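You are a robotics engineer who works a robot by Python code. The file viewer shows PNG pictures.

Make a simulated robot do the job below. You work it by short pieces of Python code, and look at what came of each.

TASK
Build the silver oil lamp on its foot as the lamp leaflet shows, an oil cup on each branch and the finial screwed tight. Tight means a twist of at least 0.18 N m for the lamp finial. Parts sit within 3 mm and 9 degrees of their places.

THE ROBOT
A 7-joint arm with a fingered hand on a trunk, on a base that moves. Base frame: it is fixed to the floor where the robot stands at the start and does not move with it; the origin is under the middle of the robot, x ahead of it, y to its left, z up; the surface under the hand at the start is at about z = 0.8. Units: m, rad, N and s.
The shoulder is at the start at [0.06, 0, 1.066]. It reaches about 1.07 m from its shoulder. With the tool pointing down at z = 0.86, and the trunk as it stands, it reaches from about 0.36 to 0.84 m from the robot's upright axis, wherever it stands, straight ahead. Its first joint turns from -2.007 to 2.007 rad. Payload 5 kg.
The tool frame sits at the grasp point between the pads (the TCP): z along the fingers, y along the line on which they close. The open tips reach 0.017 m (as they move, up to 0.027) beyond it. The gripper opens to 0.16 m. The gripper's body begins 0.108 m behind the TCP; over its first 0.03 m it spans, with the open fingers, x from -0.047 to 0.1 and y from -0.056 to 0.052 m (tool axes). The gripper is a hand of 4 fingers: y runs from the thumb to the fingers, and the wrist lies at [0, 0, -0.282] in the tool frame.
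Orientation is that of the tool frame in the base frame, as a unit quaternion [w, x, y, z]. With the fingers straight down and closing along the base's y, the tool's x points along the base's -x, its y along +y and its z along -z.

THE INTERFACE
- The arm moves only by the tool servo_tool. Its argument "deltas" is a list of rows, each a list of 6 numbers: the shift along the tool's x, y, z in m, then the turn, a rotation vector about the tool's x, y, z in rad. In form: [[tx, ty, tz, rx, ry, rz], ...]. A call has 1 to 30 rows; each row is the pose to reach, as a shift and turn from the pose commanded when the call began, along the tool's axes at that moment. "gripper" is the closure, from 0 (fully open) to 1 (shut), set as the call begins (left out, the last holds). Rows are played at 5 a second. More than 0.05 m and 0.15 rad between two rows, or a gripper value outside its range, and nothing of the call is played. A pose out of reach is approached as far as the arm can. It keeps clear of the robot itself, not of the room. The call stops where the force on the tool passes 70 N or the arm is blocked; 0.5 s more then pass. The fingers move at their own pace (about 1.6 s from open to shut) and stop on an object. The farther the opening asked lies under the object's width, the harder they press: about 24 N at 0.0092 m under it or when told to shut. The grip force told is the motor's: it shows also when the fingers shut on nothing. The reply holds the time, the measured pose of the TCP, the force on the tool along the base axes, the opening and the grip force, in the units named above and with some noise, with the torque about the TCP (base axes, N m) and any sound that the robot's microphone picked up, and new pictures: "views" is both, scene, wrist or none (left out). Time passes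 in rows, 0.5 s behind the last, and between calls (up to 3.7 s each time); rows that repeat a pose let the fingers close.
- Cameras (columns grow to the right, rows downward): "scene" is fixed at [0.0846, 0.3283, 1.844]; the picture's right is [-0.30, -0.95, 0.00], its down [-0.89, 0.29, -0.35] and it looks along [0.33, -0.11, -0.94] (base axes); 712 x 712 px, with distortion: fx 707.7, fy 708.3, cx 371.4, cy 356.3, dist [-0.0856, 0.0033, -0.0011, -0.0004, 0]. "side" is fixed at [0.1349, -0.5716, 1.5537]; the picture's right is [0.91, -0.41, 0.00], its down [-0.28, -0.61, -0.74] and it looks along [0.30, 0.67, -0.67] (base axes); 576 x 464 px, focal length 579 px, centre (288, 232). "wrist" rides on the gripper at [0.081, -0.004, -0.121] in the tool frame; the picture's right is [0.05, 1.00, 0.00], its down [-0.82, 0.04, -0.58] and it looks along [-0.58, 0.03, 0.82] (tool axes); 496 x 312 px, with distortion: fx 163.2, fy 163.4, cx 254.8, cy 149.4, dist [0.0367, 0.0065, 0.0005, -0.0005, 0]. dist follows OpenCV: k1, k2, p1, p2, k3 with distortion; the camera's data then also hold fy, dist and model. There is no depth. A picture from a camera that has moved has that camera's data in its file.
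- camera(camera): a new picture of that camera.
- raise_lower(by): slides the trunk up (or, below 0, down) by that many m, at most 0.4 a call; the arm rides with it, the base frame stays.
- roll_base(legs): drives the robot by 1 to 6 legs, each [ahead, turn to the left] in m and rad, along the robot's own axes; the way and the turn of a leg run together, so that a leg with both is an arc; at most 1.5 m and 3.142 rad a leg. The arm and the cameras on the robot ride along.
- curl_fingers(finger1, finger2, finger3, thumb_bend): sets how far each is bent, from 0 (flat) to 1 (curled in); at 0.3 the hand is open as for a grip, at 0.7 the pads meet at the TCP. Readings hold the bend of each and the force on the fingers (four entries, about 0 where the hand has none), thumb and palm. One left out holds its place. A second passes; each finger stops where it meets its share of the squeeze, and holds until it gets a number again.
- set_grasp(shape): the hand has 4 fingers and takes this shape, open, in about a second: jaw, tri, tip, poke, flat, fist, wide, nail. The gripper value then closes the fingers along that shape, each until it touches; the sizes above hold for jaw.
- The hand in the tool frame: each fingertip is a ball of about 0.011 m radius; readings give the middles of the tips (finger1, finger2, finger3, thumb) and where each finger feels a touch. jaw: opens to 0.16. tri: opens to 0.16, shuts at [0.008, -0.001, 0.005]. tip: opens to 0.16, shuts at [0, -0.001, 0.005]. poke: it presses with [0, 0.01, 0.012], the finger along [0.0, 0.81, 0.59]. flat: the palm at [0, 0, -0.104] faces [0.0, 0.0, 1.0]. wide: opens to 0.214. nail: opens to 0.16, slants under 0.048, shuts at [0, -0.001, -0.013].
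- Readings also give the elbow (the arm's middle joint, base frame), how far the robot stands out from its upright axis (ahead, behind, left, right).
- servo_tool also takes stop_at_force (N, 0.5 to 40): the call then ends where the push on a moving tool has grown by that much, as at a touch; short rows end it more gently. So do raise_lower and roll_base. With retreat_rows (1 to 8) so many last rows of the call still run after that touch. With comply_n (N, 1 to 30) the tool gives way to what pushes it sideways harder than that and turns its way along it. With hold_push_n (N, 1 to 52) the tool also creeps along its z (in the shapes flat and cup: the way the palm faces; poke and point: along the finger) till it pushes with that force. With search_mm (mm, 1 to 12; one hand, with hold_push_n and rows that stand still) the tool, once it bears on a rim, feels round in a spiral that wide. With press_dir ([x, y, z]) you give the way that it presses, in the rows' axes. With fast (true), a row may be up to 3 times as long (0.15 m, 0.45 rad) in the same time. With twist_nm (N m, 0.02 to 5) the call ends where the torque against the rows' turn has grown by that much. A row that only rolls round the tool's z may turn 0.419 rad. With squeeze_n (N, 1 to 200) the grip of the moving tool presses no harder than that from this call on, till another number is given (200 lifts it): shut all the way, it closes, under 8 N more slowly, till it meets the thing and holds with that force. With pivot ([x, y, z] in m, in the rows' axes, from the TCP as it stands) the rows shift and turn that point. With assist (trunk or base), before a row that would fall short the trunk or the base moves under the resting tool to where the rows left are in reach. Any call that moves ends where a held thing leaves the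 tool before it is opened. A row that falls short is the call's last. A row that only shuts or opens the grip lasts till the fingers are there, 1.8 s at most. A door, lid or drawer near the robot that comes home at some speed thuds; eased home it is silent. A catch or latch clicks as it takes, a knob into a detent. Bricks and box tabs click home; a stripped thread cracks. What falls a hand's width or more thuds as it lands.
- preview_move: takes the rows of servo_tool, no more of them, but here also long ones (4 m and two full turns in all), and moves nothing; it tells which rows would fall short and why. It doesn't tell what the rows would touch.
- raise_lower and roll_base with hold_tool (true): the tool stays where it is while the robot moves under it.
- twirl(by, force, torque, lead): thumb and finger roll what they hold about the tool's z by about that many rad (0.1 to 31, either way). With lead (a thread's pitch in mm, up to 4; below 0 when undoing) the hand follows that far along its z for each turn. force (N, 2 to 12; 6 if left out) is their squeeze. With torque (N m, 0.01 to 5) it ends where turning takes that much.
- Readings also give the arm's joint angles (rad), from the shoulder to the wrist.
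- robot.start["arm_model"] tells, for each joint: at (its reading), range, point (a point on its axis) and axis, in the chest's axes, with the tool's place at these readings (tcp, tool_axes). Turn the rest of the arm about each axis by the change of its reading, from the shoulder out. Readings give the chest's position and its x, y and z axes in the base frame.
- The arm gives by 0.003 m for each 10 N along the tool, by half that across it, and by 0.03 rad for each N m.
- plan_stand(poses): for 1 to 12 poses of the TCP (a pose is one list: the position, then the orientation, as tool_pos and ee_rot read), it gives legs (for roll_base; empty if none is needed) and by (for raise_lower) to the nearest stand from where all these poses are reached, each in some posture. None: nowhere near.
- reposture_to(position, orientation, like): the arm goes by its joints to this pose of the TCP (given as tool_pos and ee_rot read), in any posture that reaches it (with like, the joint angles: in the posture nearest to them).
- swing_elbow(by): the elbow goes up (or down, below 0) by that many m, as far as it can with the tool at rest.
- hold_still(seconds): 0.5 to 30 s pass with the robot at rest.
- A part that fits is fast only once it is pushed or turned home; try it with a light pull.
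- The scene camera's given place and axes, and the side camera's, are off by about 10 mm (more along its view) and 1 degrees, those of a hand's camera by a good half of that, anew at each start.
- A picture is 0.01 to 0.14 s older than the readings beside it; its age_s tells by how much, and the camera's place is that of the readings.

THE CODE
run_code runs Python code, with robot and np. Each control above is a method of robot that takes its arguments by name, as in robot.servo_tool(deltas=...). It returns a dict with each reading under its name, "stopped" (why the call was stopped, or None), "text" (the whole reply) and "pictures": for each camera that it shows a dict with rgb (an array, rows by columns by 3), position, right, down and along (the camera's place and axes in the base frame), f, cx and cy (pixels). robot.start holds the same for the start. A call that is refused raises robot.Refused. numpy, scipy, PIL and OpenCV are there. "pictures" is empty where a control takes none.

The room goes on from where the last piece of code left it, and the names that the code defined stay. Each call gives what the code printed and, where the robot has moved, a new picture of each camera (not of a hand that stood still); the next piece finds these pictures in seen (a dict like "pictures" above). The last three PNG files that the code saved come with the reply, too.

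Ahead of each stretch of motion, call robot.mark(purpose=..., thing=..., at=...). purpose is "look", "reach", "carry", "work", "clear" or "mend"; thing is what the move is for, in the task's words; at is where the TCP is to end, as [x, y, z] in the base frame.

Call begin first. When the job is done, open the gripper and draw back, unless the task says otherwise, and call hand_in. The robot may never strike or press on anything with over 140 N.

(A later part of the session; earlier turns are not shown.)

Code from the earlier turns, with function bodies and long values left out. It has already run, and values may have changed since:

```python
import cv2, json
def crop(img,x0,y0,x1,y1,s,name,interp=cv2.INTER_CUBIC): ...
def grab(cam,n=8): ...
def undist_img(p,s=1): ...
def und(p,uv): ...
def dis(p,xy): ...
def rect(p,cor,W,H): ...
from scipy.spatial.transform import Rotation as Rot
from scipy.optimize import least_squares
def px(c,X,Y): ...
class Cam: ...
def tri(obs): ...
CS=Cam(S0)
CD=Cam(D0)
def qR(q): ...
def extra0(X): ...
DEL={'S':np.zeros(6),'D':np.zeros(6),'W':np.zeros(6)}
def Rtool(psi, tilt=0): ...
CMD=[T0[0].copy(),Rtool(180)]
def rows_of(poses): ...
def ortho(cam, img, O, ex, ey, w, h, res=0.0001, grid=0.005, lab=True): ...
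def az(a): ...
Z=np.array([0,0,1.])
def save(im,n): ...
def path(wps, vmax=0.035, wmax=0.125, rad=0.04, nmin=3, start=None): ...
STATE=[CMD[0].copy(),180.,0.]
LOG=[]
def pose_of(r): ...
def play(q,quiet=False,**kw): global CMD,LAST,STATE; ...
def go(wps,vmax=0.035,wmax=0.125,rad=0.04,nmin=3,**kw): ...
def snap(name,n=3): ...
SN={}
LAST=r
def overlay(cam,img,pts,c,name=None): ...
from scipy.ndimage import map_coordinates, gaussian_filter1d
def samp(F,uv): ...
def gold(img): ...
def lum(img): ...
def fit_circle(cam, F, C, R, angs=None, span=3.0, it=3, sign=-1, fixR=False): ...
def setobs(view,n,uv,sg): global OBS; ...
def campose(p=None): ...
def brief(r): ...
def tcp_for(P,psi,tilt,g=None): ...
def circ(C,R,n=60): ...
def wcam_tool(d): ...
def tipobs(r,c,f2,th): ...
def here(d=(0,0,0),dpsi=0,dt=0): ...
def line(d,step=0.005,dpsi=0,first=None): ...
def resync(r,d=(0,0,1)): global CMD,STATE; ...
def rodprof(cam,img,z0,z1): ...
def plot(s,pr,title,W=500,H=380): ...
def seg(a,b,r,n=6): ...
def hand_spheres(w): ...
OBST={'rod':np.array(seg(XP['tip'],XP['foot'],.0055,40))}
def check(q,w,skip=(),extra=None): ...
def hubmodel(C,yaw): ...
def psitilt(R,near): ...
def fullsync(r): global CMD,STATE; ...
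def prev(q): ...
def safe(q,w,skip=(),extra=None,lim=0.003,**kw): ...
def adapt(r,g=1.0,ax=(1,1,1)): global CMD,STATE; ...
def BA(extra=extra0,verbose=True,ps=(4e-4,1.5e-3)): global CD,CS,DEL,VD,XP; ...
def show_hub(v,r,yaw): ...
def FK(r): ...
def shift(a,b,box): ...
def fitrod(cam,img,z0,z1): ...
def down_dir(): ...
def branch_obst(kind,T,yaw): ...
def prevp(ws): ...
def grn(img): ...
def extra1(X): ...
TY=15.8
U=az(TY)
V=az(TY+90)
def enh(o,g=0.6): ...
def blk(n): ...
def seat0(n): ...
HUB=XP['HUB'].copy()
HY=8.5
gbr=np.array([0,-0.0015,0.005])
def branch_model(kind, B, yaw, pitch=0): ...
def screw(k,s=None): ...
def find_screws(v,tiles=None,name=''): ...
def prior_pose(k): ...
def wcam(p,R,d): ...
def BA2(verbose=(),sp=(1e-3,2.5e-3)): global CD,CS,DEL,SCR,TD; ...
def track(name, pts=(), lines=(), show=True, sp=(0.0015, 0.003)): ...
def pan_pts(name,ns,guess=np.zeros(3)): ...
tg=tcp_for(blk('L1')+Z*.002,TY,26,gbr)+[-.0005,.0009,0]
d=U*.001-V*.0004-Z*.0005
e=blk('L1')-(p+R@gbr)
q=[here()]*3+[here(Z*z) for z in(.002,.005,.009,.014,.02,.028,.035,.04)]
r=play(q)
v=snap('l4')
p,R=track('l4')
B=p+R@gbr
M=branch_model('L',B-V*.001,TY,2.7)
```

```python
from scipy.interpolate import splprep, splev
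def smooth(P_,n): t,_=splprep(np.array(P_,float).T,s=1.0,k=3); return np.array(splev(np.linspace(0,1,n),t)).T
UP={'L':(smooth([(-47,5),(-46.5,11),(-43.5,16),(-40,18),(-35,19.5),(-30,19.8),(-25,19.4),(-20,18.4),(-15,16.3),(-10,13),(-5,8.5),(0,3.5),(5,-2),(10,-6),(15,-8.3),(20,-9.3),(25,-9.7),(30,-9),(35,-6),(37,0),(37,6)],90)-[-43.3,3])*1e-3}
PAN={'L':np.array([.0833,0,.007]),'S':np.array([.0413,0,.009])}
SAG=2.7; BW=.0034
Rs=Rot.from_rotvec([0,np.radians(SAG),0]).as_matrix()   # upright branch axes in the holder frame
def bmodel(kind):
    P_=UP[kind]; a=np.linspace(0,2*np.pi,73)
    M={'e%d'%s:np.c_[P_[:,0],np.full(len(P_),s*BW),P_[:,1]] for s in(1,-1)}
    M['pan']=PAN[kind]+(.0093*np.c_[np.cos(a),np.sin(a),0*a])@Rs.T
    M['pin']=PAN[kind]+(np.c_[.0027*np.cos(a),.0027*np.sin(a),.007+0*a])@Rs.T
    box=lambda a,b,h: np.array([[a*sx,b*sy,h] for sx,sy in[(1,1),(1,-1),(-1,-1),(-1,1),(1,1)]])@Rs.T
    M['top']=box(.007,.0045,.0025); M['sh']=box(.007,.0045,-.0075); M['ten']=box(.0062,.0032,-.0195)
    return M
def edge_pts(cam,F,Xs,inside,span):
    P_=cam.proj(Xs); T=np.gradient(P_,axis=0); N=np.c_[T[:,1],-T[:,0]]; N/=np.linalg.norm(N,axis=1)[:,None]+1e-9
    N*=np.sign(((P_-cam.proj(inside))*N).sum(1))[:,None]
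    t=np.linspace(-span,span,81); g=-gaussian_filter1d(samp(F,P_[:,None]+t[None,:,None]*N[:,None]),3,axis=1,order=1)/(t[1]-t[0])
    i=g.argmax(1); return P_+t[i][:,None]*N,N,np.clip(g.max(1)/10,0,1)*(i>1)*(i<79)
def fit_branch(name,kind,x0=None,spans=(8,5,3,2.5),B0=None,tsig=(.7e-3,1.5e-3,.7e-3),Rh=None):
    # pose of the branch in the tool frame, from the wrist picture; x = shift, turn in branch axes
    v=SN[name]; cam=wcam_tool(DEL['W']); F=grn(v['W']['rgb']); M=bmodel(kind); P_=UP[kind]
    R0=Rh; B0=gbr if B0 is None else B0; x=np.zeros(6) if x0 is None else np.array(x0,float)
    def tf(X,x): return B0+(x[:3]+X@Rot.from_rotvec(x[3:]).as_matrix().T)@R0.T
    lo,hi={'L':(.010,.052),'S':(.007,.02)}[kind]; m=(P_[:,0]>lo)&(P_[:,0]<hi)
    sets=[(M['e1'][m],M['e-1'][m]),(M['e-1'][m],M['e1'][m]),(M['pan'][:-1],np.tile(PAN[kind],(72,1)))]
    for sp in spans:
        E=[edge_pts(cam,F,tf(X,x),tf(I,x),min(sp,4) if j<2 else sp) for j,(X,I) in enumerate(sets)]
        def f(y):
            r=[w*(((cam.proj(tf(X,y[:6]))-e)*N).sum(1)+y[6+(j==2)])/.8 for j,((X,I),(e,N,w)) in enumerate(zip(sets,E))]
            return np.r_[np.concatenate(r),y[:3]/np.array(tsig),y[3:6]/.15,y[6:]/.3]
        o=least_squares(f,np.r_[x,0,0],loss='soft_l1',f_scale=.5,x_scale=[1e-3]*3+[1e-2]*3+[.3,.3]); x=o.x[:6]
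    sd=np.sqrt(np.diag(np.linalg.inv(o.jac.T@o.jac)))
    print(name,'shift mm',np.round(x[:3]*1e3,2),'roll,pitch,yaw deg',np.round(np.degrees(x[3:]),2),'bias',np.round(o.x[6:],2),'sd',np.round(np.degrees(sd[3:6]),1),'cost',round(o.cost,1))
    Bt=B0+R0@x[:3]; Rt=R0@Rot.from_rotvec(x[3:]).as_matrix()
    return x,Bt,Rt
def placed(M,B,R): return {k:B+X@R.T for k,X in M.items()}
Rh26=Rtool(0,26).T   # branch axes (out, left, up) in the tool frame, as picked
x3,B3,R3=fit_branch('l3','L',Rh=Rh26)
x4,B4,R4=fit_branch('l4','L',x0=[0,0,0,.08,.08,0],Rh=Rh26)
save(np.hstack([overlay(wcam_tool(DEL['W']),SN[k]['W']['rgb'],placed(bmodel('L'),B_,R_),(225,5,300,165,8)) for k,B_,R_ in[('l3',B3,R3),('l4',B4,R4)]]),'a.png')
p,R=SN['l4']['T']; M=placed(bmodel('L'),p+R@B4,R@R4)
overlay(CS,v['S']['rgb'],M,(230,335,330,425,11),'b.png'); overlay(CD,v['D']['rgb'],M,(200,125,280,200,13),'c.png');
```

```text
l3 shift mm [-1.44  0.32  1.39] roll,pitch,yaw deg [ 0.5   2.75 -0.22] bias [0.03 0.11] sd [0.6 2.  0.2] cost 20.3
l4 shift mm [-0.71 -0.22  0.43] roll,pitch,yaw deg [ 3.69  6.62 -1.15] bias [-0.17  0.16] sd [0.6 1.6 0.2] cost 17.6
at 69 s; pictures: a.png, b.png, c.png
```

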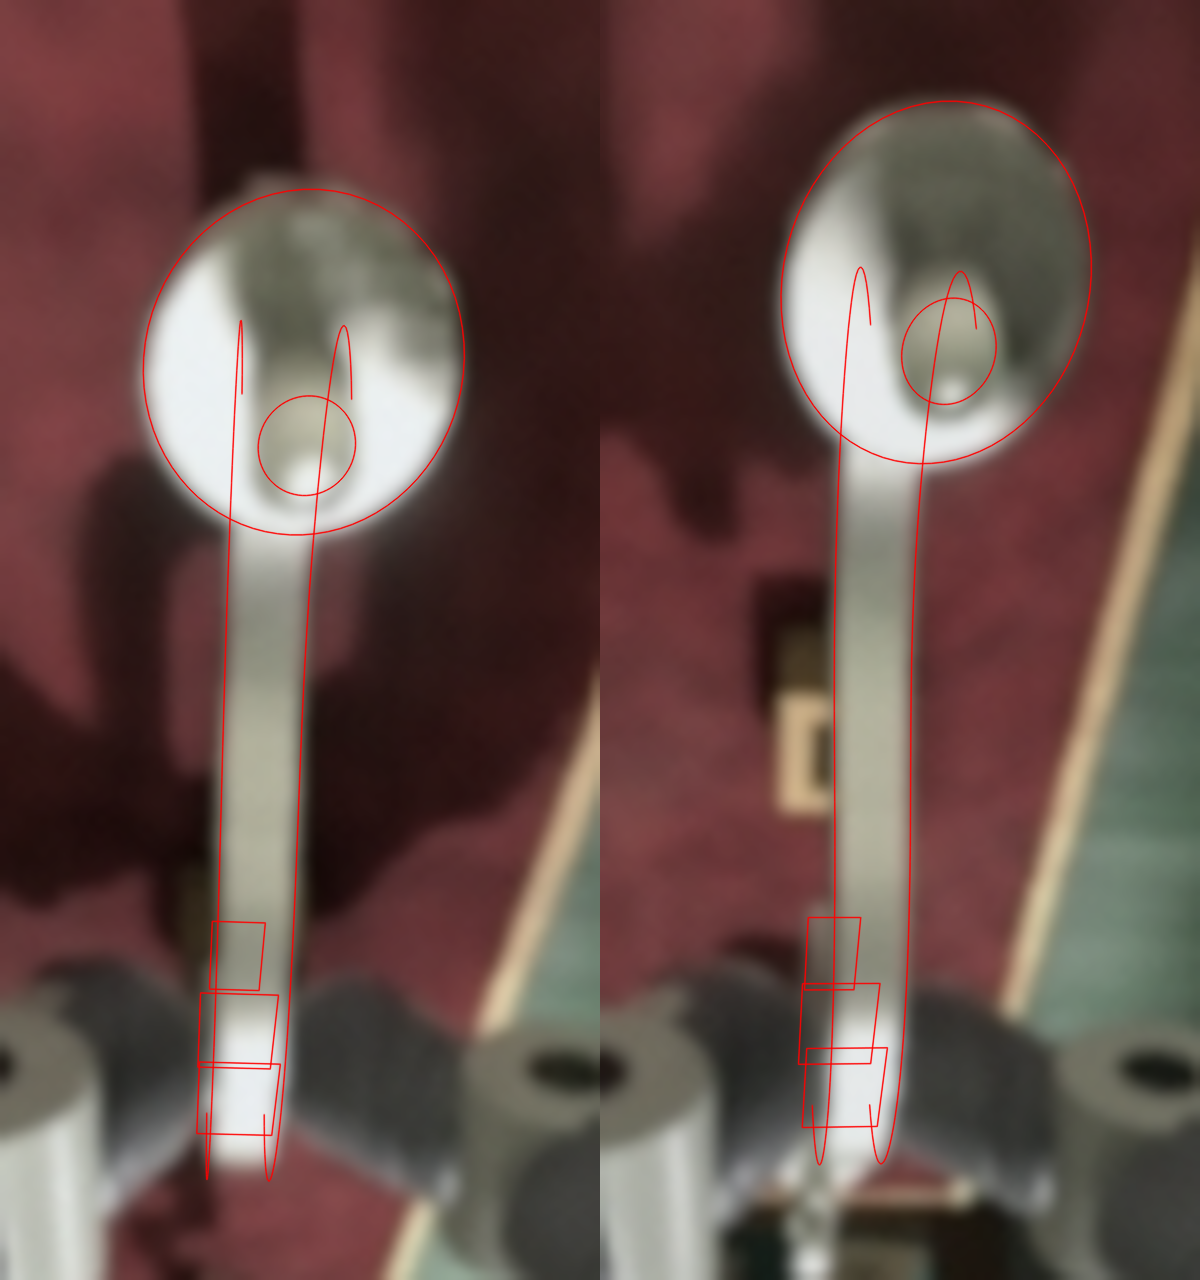

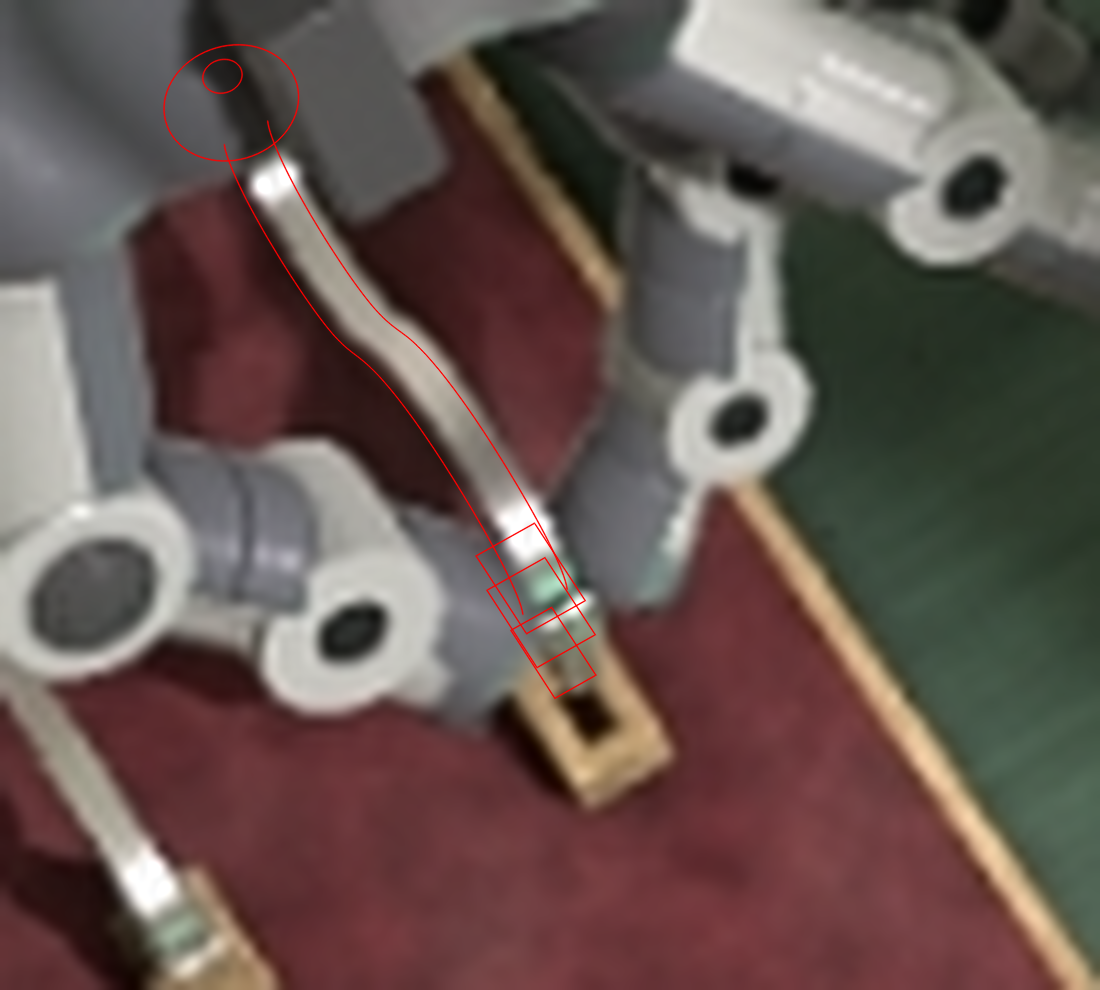

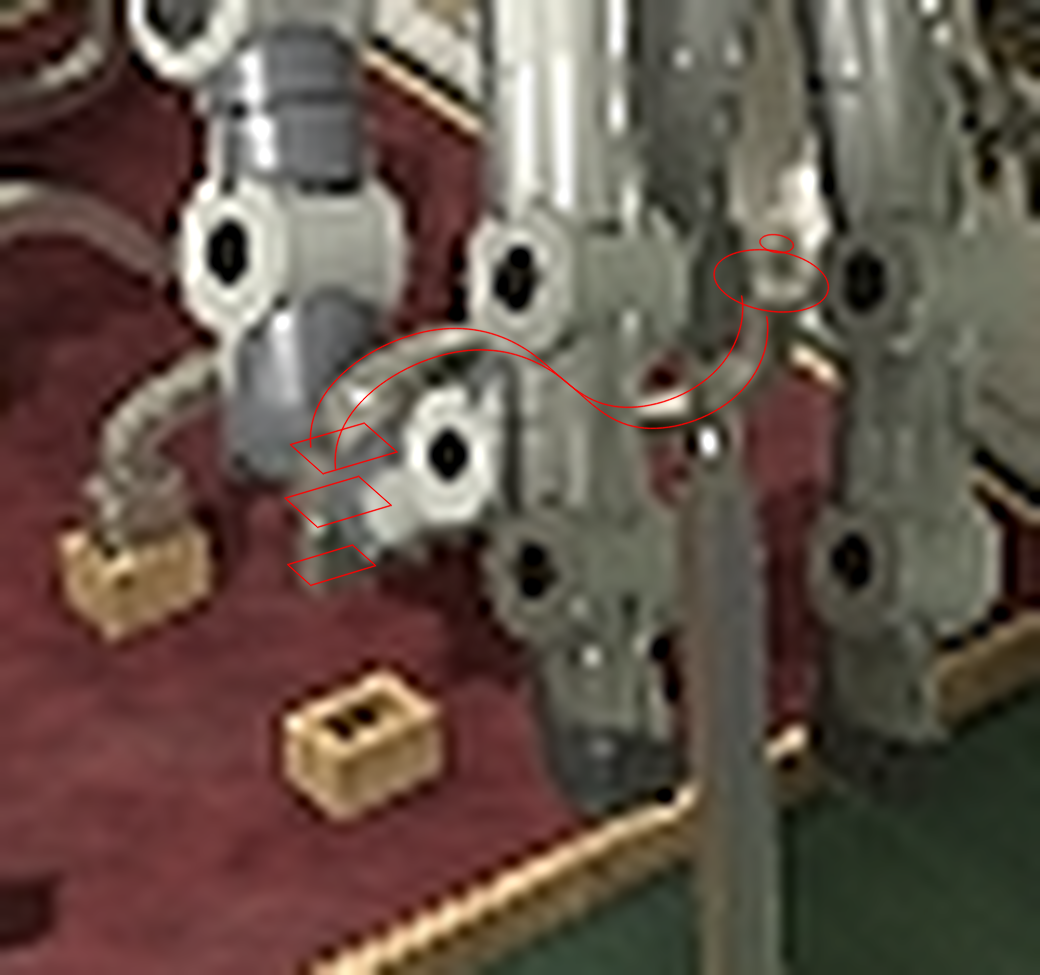

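```python
# add a roll angle to the pose description
_Rt=Rtool
def Rtool(psi,tilt=0,roll=0): return Rot.from_rotvec(az(psi)*np.radians(roll)).as_matrix()@_Rt(psi,tilt)
def angles(R,near):
    return least_squares(lambda a:Rot.from_matrix(Rtool(*a)@R.T).as_rotvec(),np.array([near,20.,0.])).x
STATE=[STATE[0],STATE[1],STATE[2],0.]
def vec(w): return np.r_[w[0],w[1],w[2],w[3] if len(w)>3 else 0.].astype(float)
def path(wps,vmax=0.035,wmax=0.125,rad=0.04,nmin=3,start=None):
    Q=[vec(start if start is not None else STATE)]+[vec(w) for w in wps]; pts=[Q[0]]
    for i in range(1,len(Q)-1):
        a,b,c=Q[i-1],Q[i],Q[i+1]
        fa=min(.5,rad/max(np.linalg.norm(b[:3]-a[:3]),1e-6)); fc=min(.5,rad/max(np.linalg.norm(c[:3]-b[:3]),1e-6))
        p0=b+(a-b)*fa; p2=b+(c-b)*fc
        pts+=list(np.linspace(pts[-1],p0,20)[1:])
        for t in np.linspace(0,1,20)[1:]: pts.append((1-t)**2*p0+2*t*(1-t)*b+t*t*p2)
    pts+=list(np.linspace(pts[-1],Q[-1],20)[1:]); pts=np.array(pts)
    d=np.diff(pts,axis=0); ds=np.maximum(np.linalg.norm(d[:,:3],axis=1)/vmax,np.radians(np.linalg.norm(d[:,3:],axis=1))/wmax)+1e-9
    s=np.r_[0,np.cumsum(ds)]; n=max(nmin,int(np.ceil(s[-1]+2.5)))
    k=np.arange(n)+.5; v=np.minimum(1,np.minimum(k/2.5,(n-k)/2.5)); u=np.cumsum(v)/v.sum()*s[-1]
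    return np.array([[np.interp(x,s,pts[:,j]) for j in range(6)] for x in u])
def here(d=(0,0,0),dpsi=0,dt=0,dr=0): return np.r_[STATE[0]+np.asarray(d,float),STATE[1]+dpsi,STATE[2]+dt,STATE[3]+dr]
def poses_of(q): return [(np.array(x[:3]),Rtool(*x[3:6])) for x in q]
def play(q,quiet=False,**kw):
    global LAST,STATE,CMD
    q=np.array(q); assert len(q)<=30,len(q)
    poses=poses_of(q); r=robot.servo_tool(deltas=rows_of(poses),**kw); LAST=r; LOG.append(r)
    CMD=[poses[-1][0].copy(),poses[-1][1]]; STATE=[q[-1,:3].copy(),*q[-1,3:6]]
    brief(r); return r
def prev(q): return robot.preview_move(deltas=rows_of(poses_of(q)))['text'].split('\n')[0]
def check(q,w,skip=(),extra=None):
    H=hand_spheres(w); out={}
    if extra is not None: H=np.vstack([H,extra])
    q=np.array(q); q=np.vstack([q,(q[1:]+q[:-1])/2])
    for x in q:
        Pw=x[:3]+H[:,:3]@Rtool(*x[3:6]).T
        for n,O in OBST.items():
            if n in skip or np.linalg.norm(O[:,:3]-x[:3],axis=1).min()>.26: continue
            D=np.linalg.norm(Pw[:,None]-O[None,:,:3],axis=2)-H[:,3:4]-O[None,:,3]; m=D.min()
            if m<out.get(n,(.02,))[0]: out[n]=(round(float(m),4),np.round(H[np.unravel_index(D.argmin(),D.shape)[0],:3],3).tolist(),np.round(x[:3],3).tolist())
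    return out
def fullsync(r):
    global CMD,STATE
    p,R=r['cp']; CMD=[p.copy(),R.copy()]; STATE=[p.copy(),*angles(R,STATE[1])]
_bm=bmodel
def bmodel(kind):
    M=_bm(kind); M['pan']=PAN[kind]+(M['pan']-PAN[kind])*9.05/9.3; return M
x3,B3,R3=fit_branch('l3','L',Rh=Rh26,B0=gbr+Rh26@np.array([-.0008,0,-.0003]),tsig=(.3e-3,1.5e-3,.3e-3))
x4,B4,R4=fit_branch('l4','L',x0=[0,0,0,.08,.08,0],Rh=Rh26,B0=gbr+Rh26@np.array([-.0008,0,-.0003]),tsig=(.3e-3,1.5e-3,.3e-3))
def held_spheres(kind,Bt,Rt):
    O=branch_obst(kind,-Z*.0085,0); O=np.vstack([O,[[0,0,-.016,.005]]]); return np.c_[Bt+O[:,:3]@Rt.T,O[:,3]]
def place_pose(Bt,Rt,al,hub,h):
    # tool pose that puts the upright tenon's end h above the socket
    Rw=np.c_[az(al),az(al+90),Z]; R=Rw@(Rt@Rs).T; a=angles(R,al)
    ten=Bt+Rt@Rs@np.array([0,0,-.0195])
    return (hub+az(al)*.0198+Z*h-R@ten,*a)
del OBST['L1']
tg=place_pose(B4,R4,HY,HUB,.007); print(tg)
o=az(HY)
q=path([(np.array([.475,.31,.945]),14,24,-1),(tg[0]+o*.075+Z*.03,*tg[1:]),(tg[0]+Z*.022,*tg[1:]),tg],rad=.04,vmax=.03)
print(prev(q),len(q),check(q,.005,extra=held_spheres('L',B4,R4)))
```

```text
l3 shift mm [-0.09  0.28  0.11] roll,pitch,yaw deg [ 0.64  1.2  -0.15] bias [0.06 0.59] sd [0.6 0.5 0.2] cost 20.2
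l4 shift mm [-0.05 -0.23  0.06] roll,pitch,yaw deg [ 3.82  6.42 -1.15] bias [-0.15  0.78] sd [0.6 0.5 0.2] cost 17.1
(array([0.4286, 0.1532, 0.9305]), np.float64(9.249919514220231), np.float64(16.90143624756391), np.float64(-3.9109947639750007))
every row is in reach 13 {'rod': (0.0068, [-0.001, -0.002, 0.01], [0.429, 0.153, 0.936]), 'hub': (0.0051, [0.005, -0.002, 0.021], [0.429, 0.153, 0.931])}
at 69 s; pictures: scene, wrist, side
```

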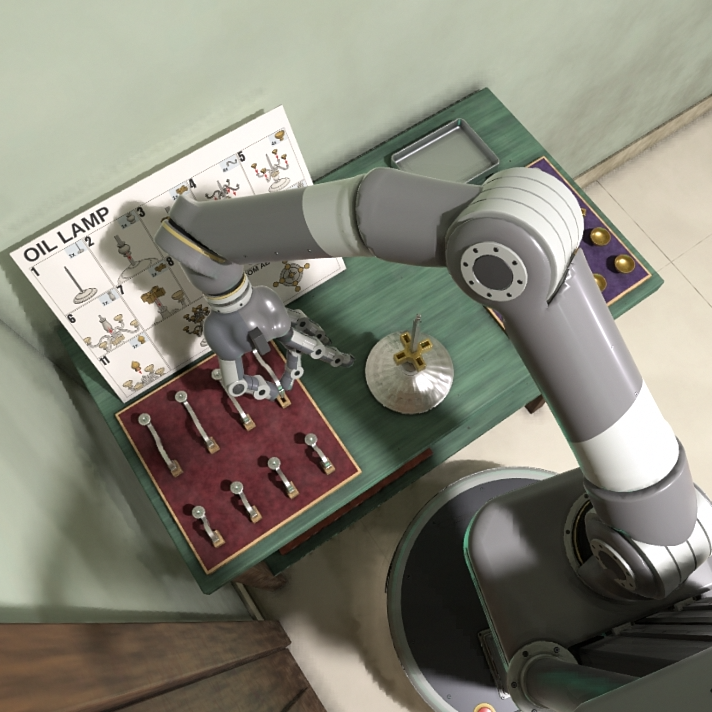

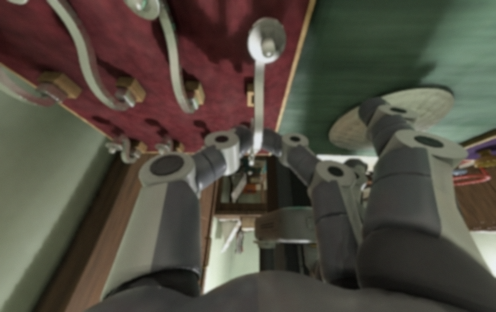

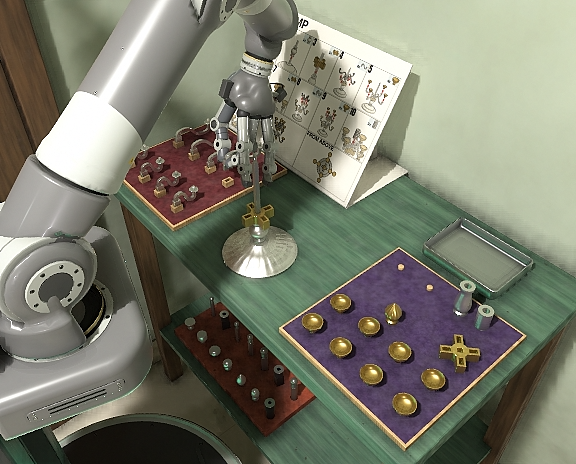

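```python
BIAS={'L':np.radians([.5,1.4,-.1]),'S':np.zeros(3)}
def unb(Rt,kind): return Rt@Rot.from_rotvec(-BIAS[kind]).as_matrix()
R4u=unb(R4,'L'); tg=place_pose(B4,R4u,HY,HUB,.007); print(tg)
print(check([vec((tg[0]-Z*.02,*tg[1:]))]*2,.005))
q=path([(np.array([.475,.31,.945]),14,24,-1),(tg[0]+o*.075+Z*.03,*tg[1:]),(tg[0]+o*.004+Z*.02,*tg[1:]),tg],rad=.04,vmax=.03)
r=safe(q,.005,extra=held_spheres('L',B4,R4)); v=snap('l5')
def show_branch(name,kind,Bt,Rt,hub,al,cS=(385,305,455,380,14),cD=(235,175,310,240,14),cW=(215,20,300,165,8)):
    v=SN[name]; p,R=v['T']; M=placed(bmodel(kind),p+R@Bt,R@Rt); Hm=hubmodel(hub,HY)
    ten=p+R@(Bt+Rt@Rs@np.array([0,0,-.0195])); e=ten-(hub+az(al)*.0198); Rw=np.c_[az(al),az(al+90),Z]
    print('tenon - socket (out,left,up) mm',np.round(Rw.T@e*1e3,2),'rot deg',np.round(np.degrees(Rot.from_matrix(Rw.T@R@Rt@Rs).as_rotvec()),1))
    M2={k:M[k] for k in('e1','e-1','sh','ten','pan')}
    for cam,im,c_,nm in[(v['cw'],v['W'],cW,'a.png'),(CS,v['S'],cS,'b.png'),(CD,v['D'],cD,'c.png')]:
        A=overlay(cam,im['rgb'],{**M2,**Hm},c_); B_=overlay(cam,im['rgb'],{},c_)
        o_=np.hstack([A,B_]); f=min(1,1560/o_.shape[1]); save(cv2.resize(o_,None,fx=f,fy=f,interpolation=cv2.INTER_AREA),nm)
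B0L=gbr+Rh26@np.array([-.0008,0,-.0003]); TS_=(.3e-3,1.5e-3,.3e-3)
track('l5'); x5,B5,R5=fit_branch('l5','L',x0=x4,Rh=Rh26,B0=B0L,tsig=TS_)
show_branch('l5','L',B5,unb(R5,'L'),HUB,HY)
```

```text
(array([0.4287, 0.1532, 0.9305]), np.float64(9.262453588252761), np.float64(18.29747292203564), np.float64(-3.388393287349359))
{'rod': (0.0072, [0.0, -0.016, 0.005], [0.429, 0.153, 0.91]), 'hub': (-0.0006, [0.0, -0.016, 0.005], [0.429, 0.153, 0.91])}
13 rows; every row is in reach {'rod': (0.0067, [-0.001, -0.002, 0.01], [0.429, 0.153, 0.93]), 'hub': (0.0051, [0.005, -0.002, 0.021], [0.429, 0.153, 0.93])}
t 71.7 pos [0.4297 0.1532 0.9283] err mm [ 0.9896  0.0353 -2.1658] rot [ 0.002  -0.0019 -0.0002] F [0.2, -0.2, -1.0] M [0.04, 0.05, -0.01] w 0.0049 gf 23.3 stop None
   tips [0.0004, 0.011, 0.0059] [-0.0002, -0.0148, 0.0032] ff [0.0, 22.8, 0.0, 0.0, 22.8, 0.0] q [0.031, 0.368, 0.487, 1.943, -0.546, 1.417, 1.541]
    ['touch: [-, [-0.0004, 0.004, 0.0053], -, [0.001, -0.0057, 0.0034]]', "joints allow a turn about the tool's z of: [1.571, -4.887]"]
   cam-derived err mm [ 0.0729 -0.5193 -3.5085] rot [ 0.0043 -0.0014 -0.0012]
l5 true-cam [-0.8 -0.4  1.8  0.5 -0.9 -0.2] true-cmd [-0.7 -0.9 -1.7] [ 4.8 -2.3 -1.3] [('S', 3), ('S', 4), ('D', 2), ('D', 3)] res [ 0.3  0.6 -0.5  0.2  0.7  0.2  0.4 -0.4]
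l5 shift mm [-0.04 -3.87 -0.01] roll,pitch,yaw deg [-2.87  6.15  3.97] bias [-0.06 -0.98] sd [1.  0.6 0.4] cost 24.2
tenon - socket (out,left,up) mm [-0.53 -6.72  5.56] rot deg [-6.8 -0.4  4.5]
at 72 s; pictures: scene, wrist, side, a.png, b.png, c.png
```

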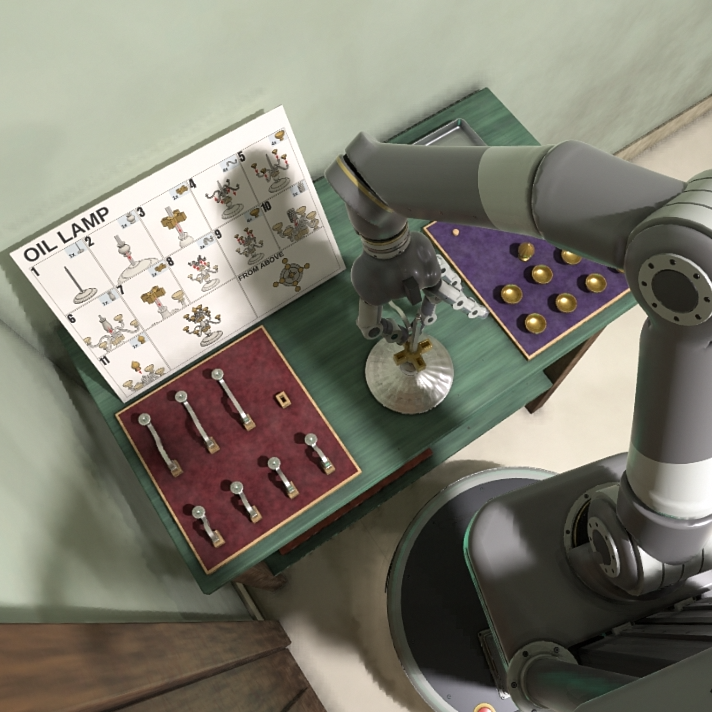

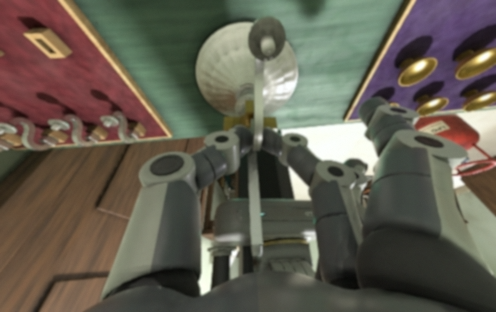

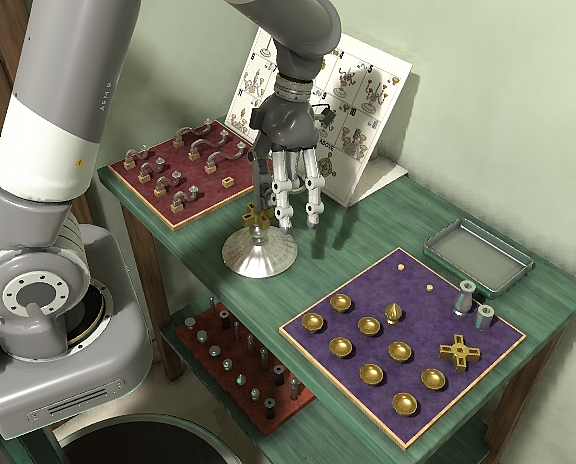

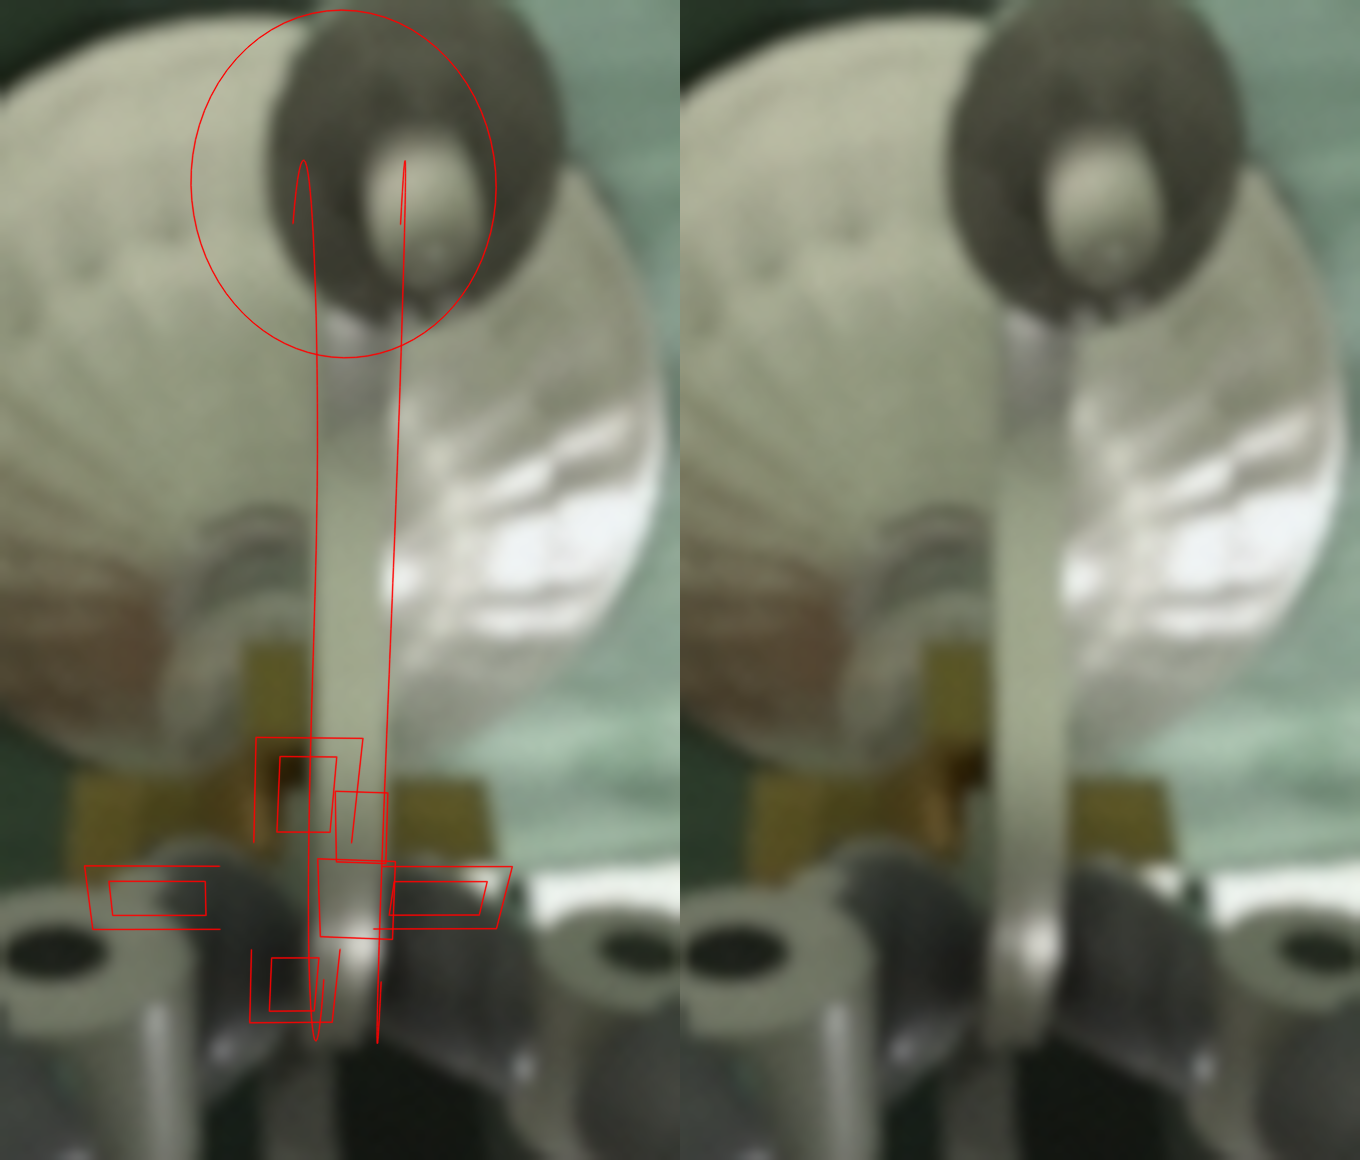

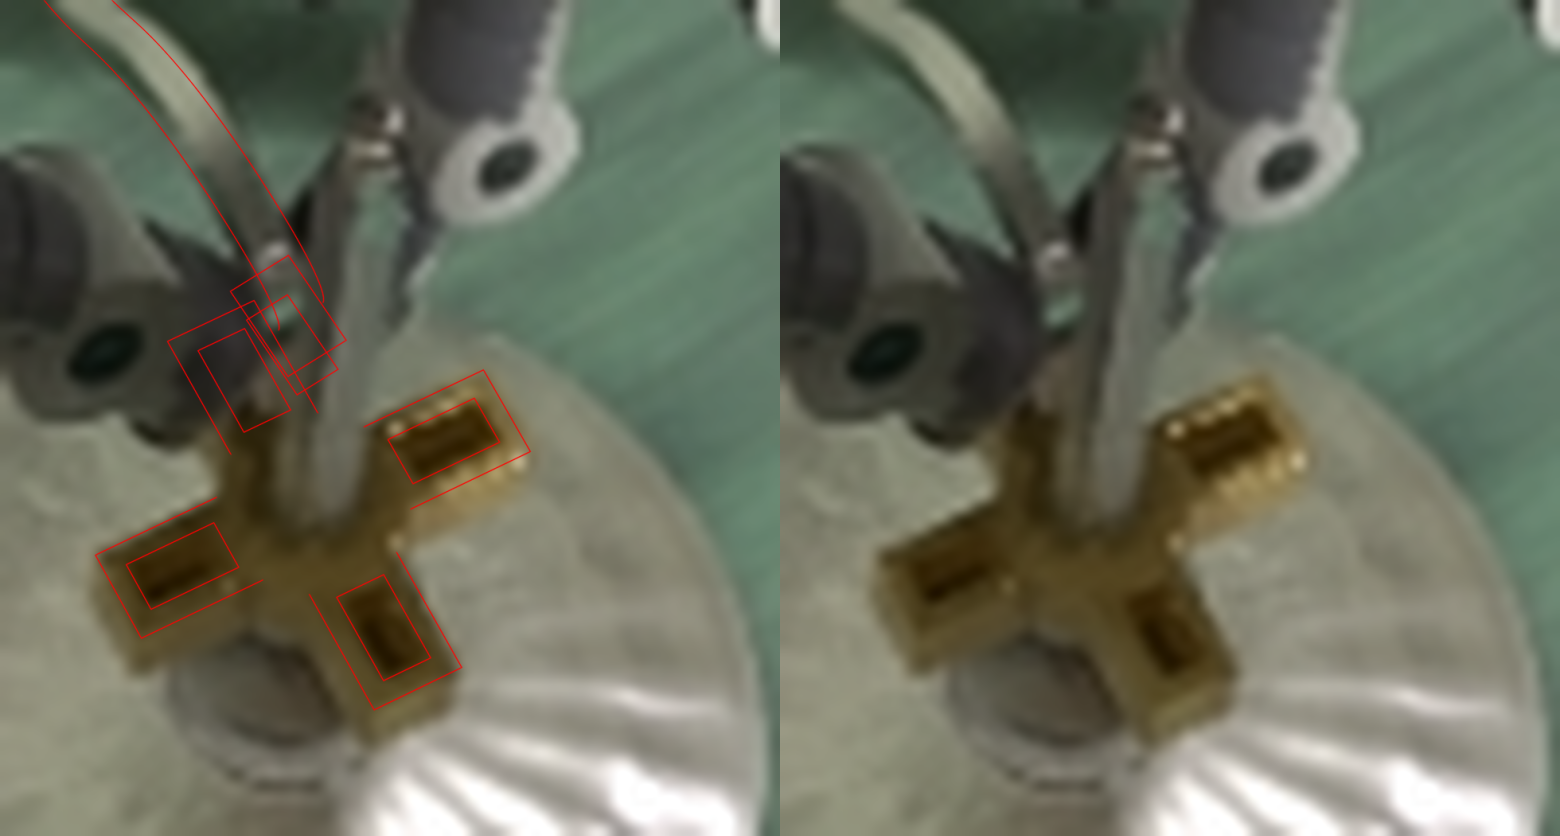

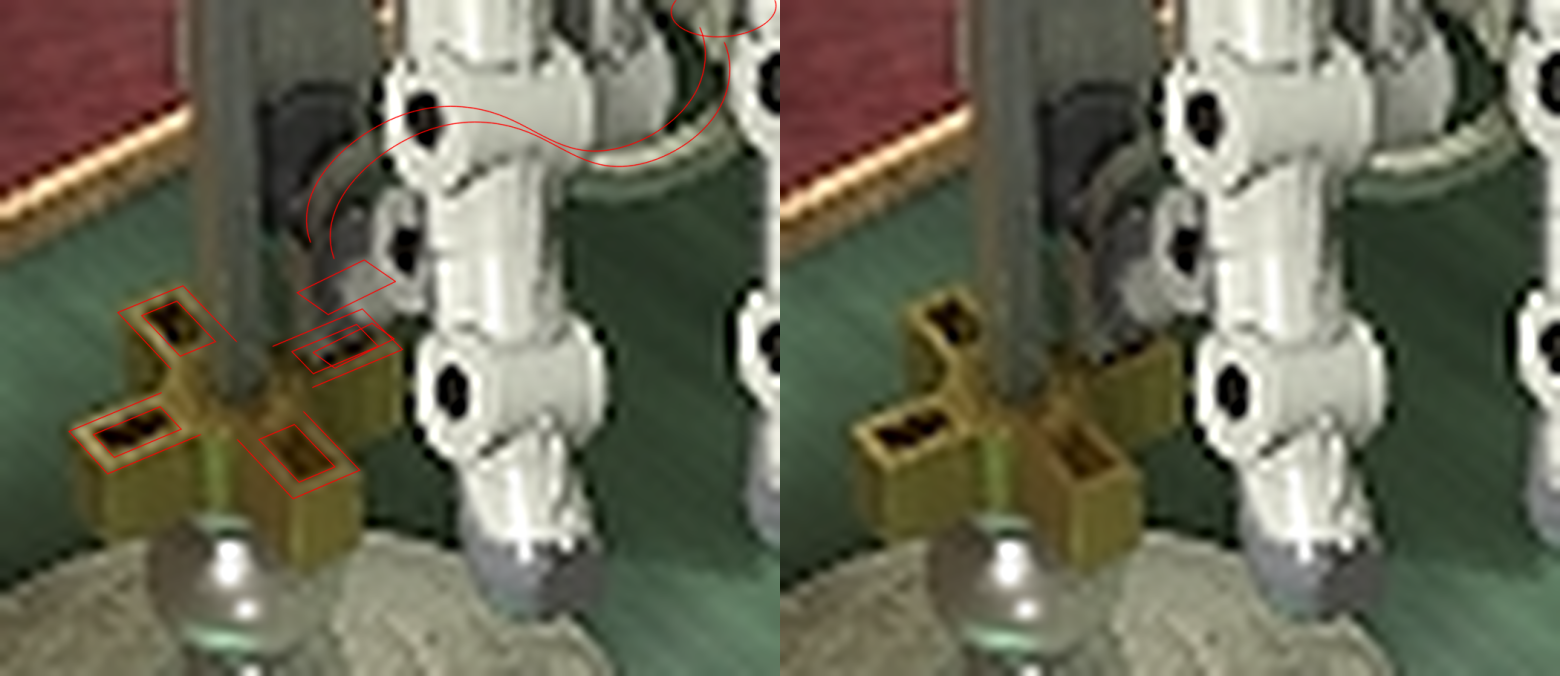

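```python
v=SN['l5']; cw=v['cw']
M={**{k:XP[k] for k in['rm4','pm3','tip','S1','S2','S3','S4','c8','c4','c7']},'rod':np.array([XP['tip'],XP['foot']])}
overlay(cw,v['W']['rgb'],M,(0,0,496,312,3),'a.png')
overlay(cw,v['W']['rgb'],{**hubmodel(HUB,HY),**{k+'b':x for k,x in hubmodel(HUB-Z*.018,HY).items() if k[0]=='a'},'rod':np.array([XP['tip'],XP['foot']])},(215,90,295,270,7),'b.png')
azm,s,pr=rodprof(cw,v['W']['rgb'],.94,.965); A=plot(s,pr,'%.1f'%azm); azm,s,pr=rodprof(cw,v['W']['rgb'],.975,.995); save(np.hstack([A,plot(s,pr,'')]),'c.png')
```

```text
at 72 s; pictures: a.png, b.png, c.png
```

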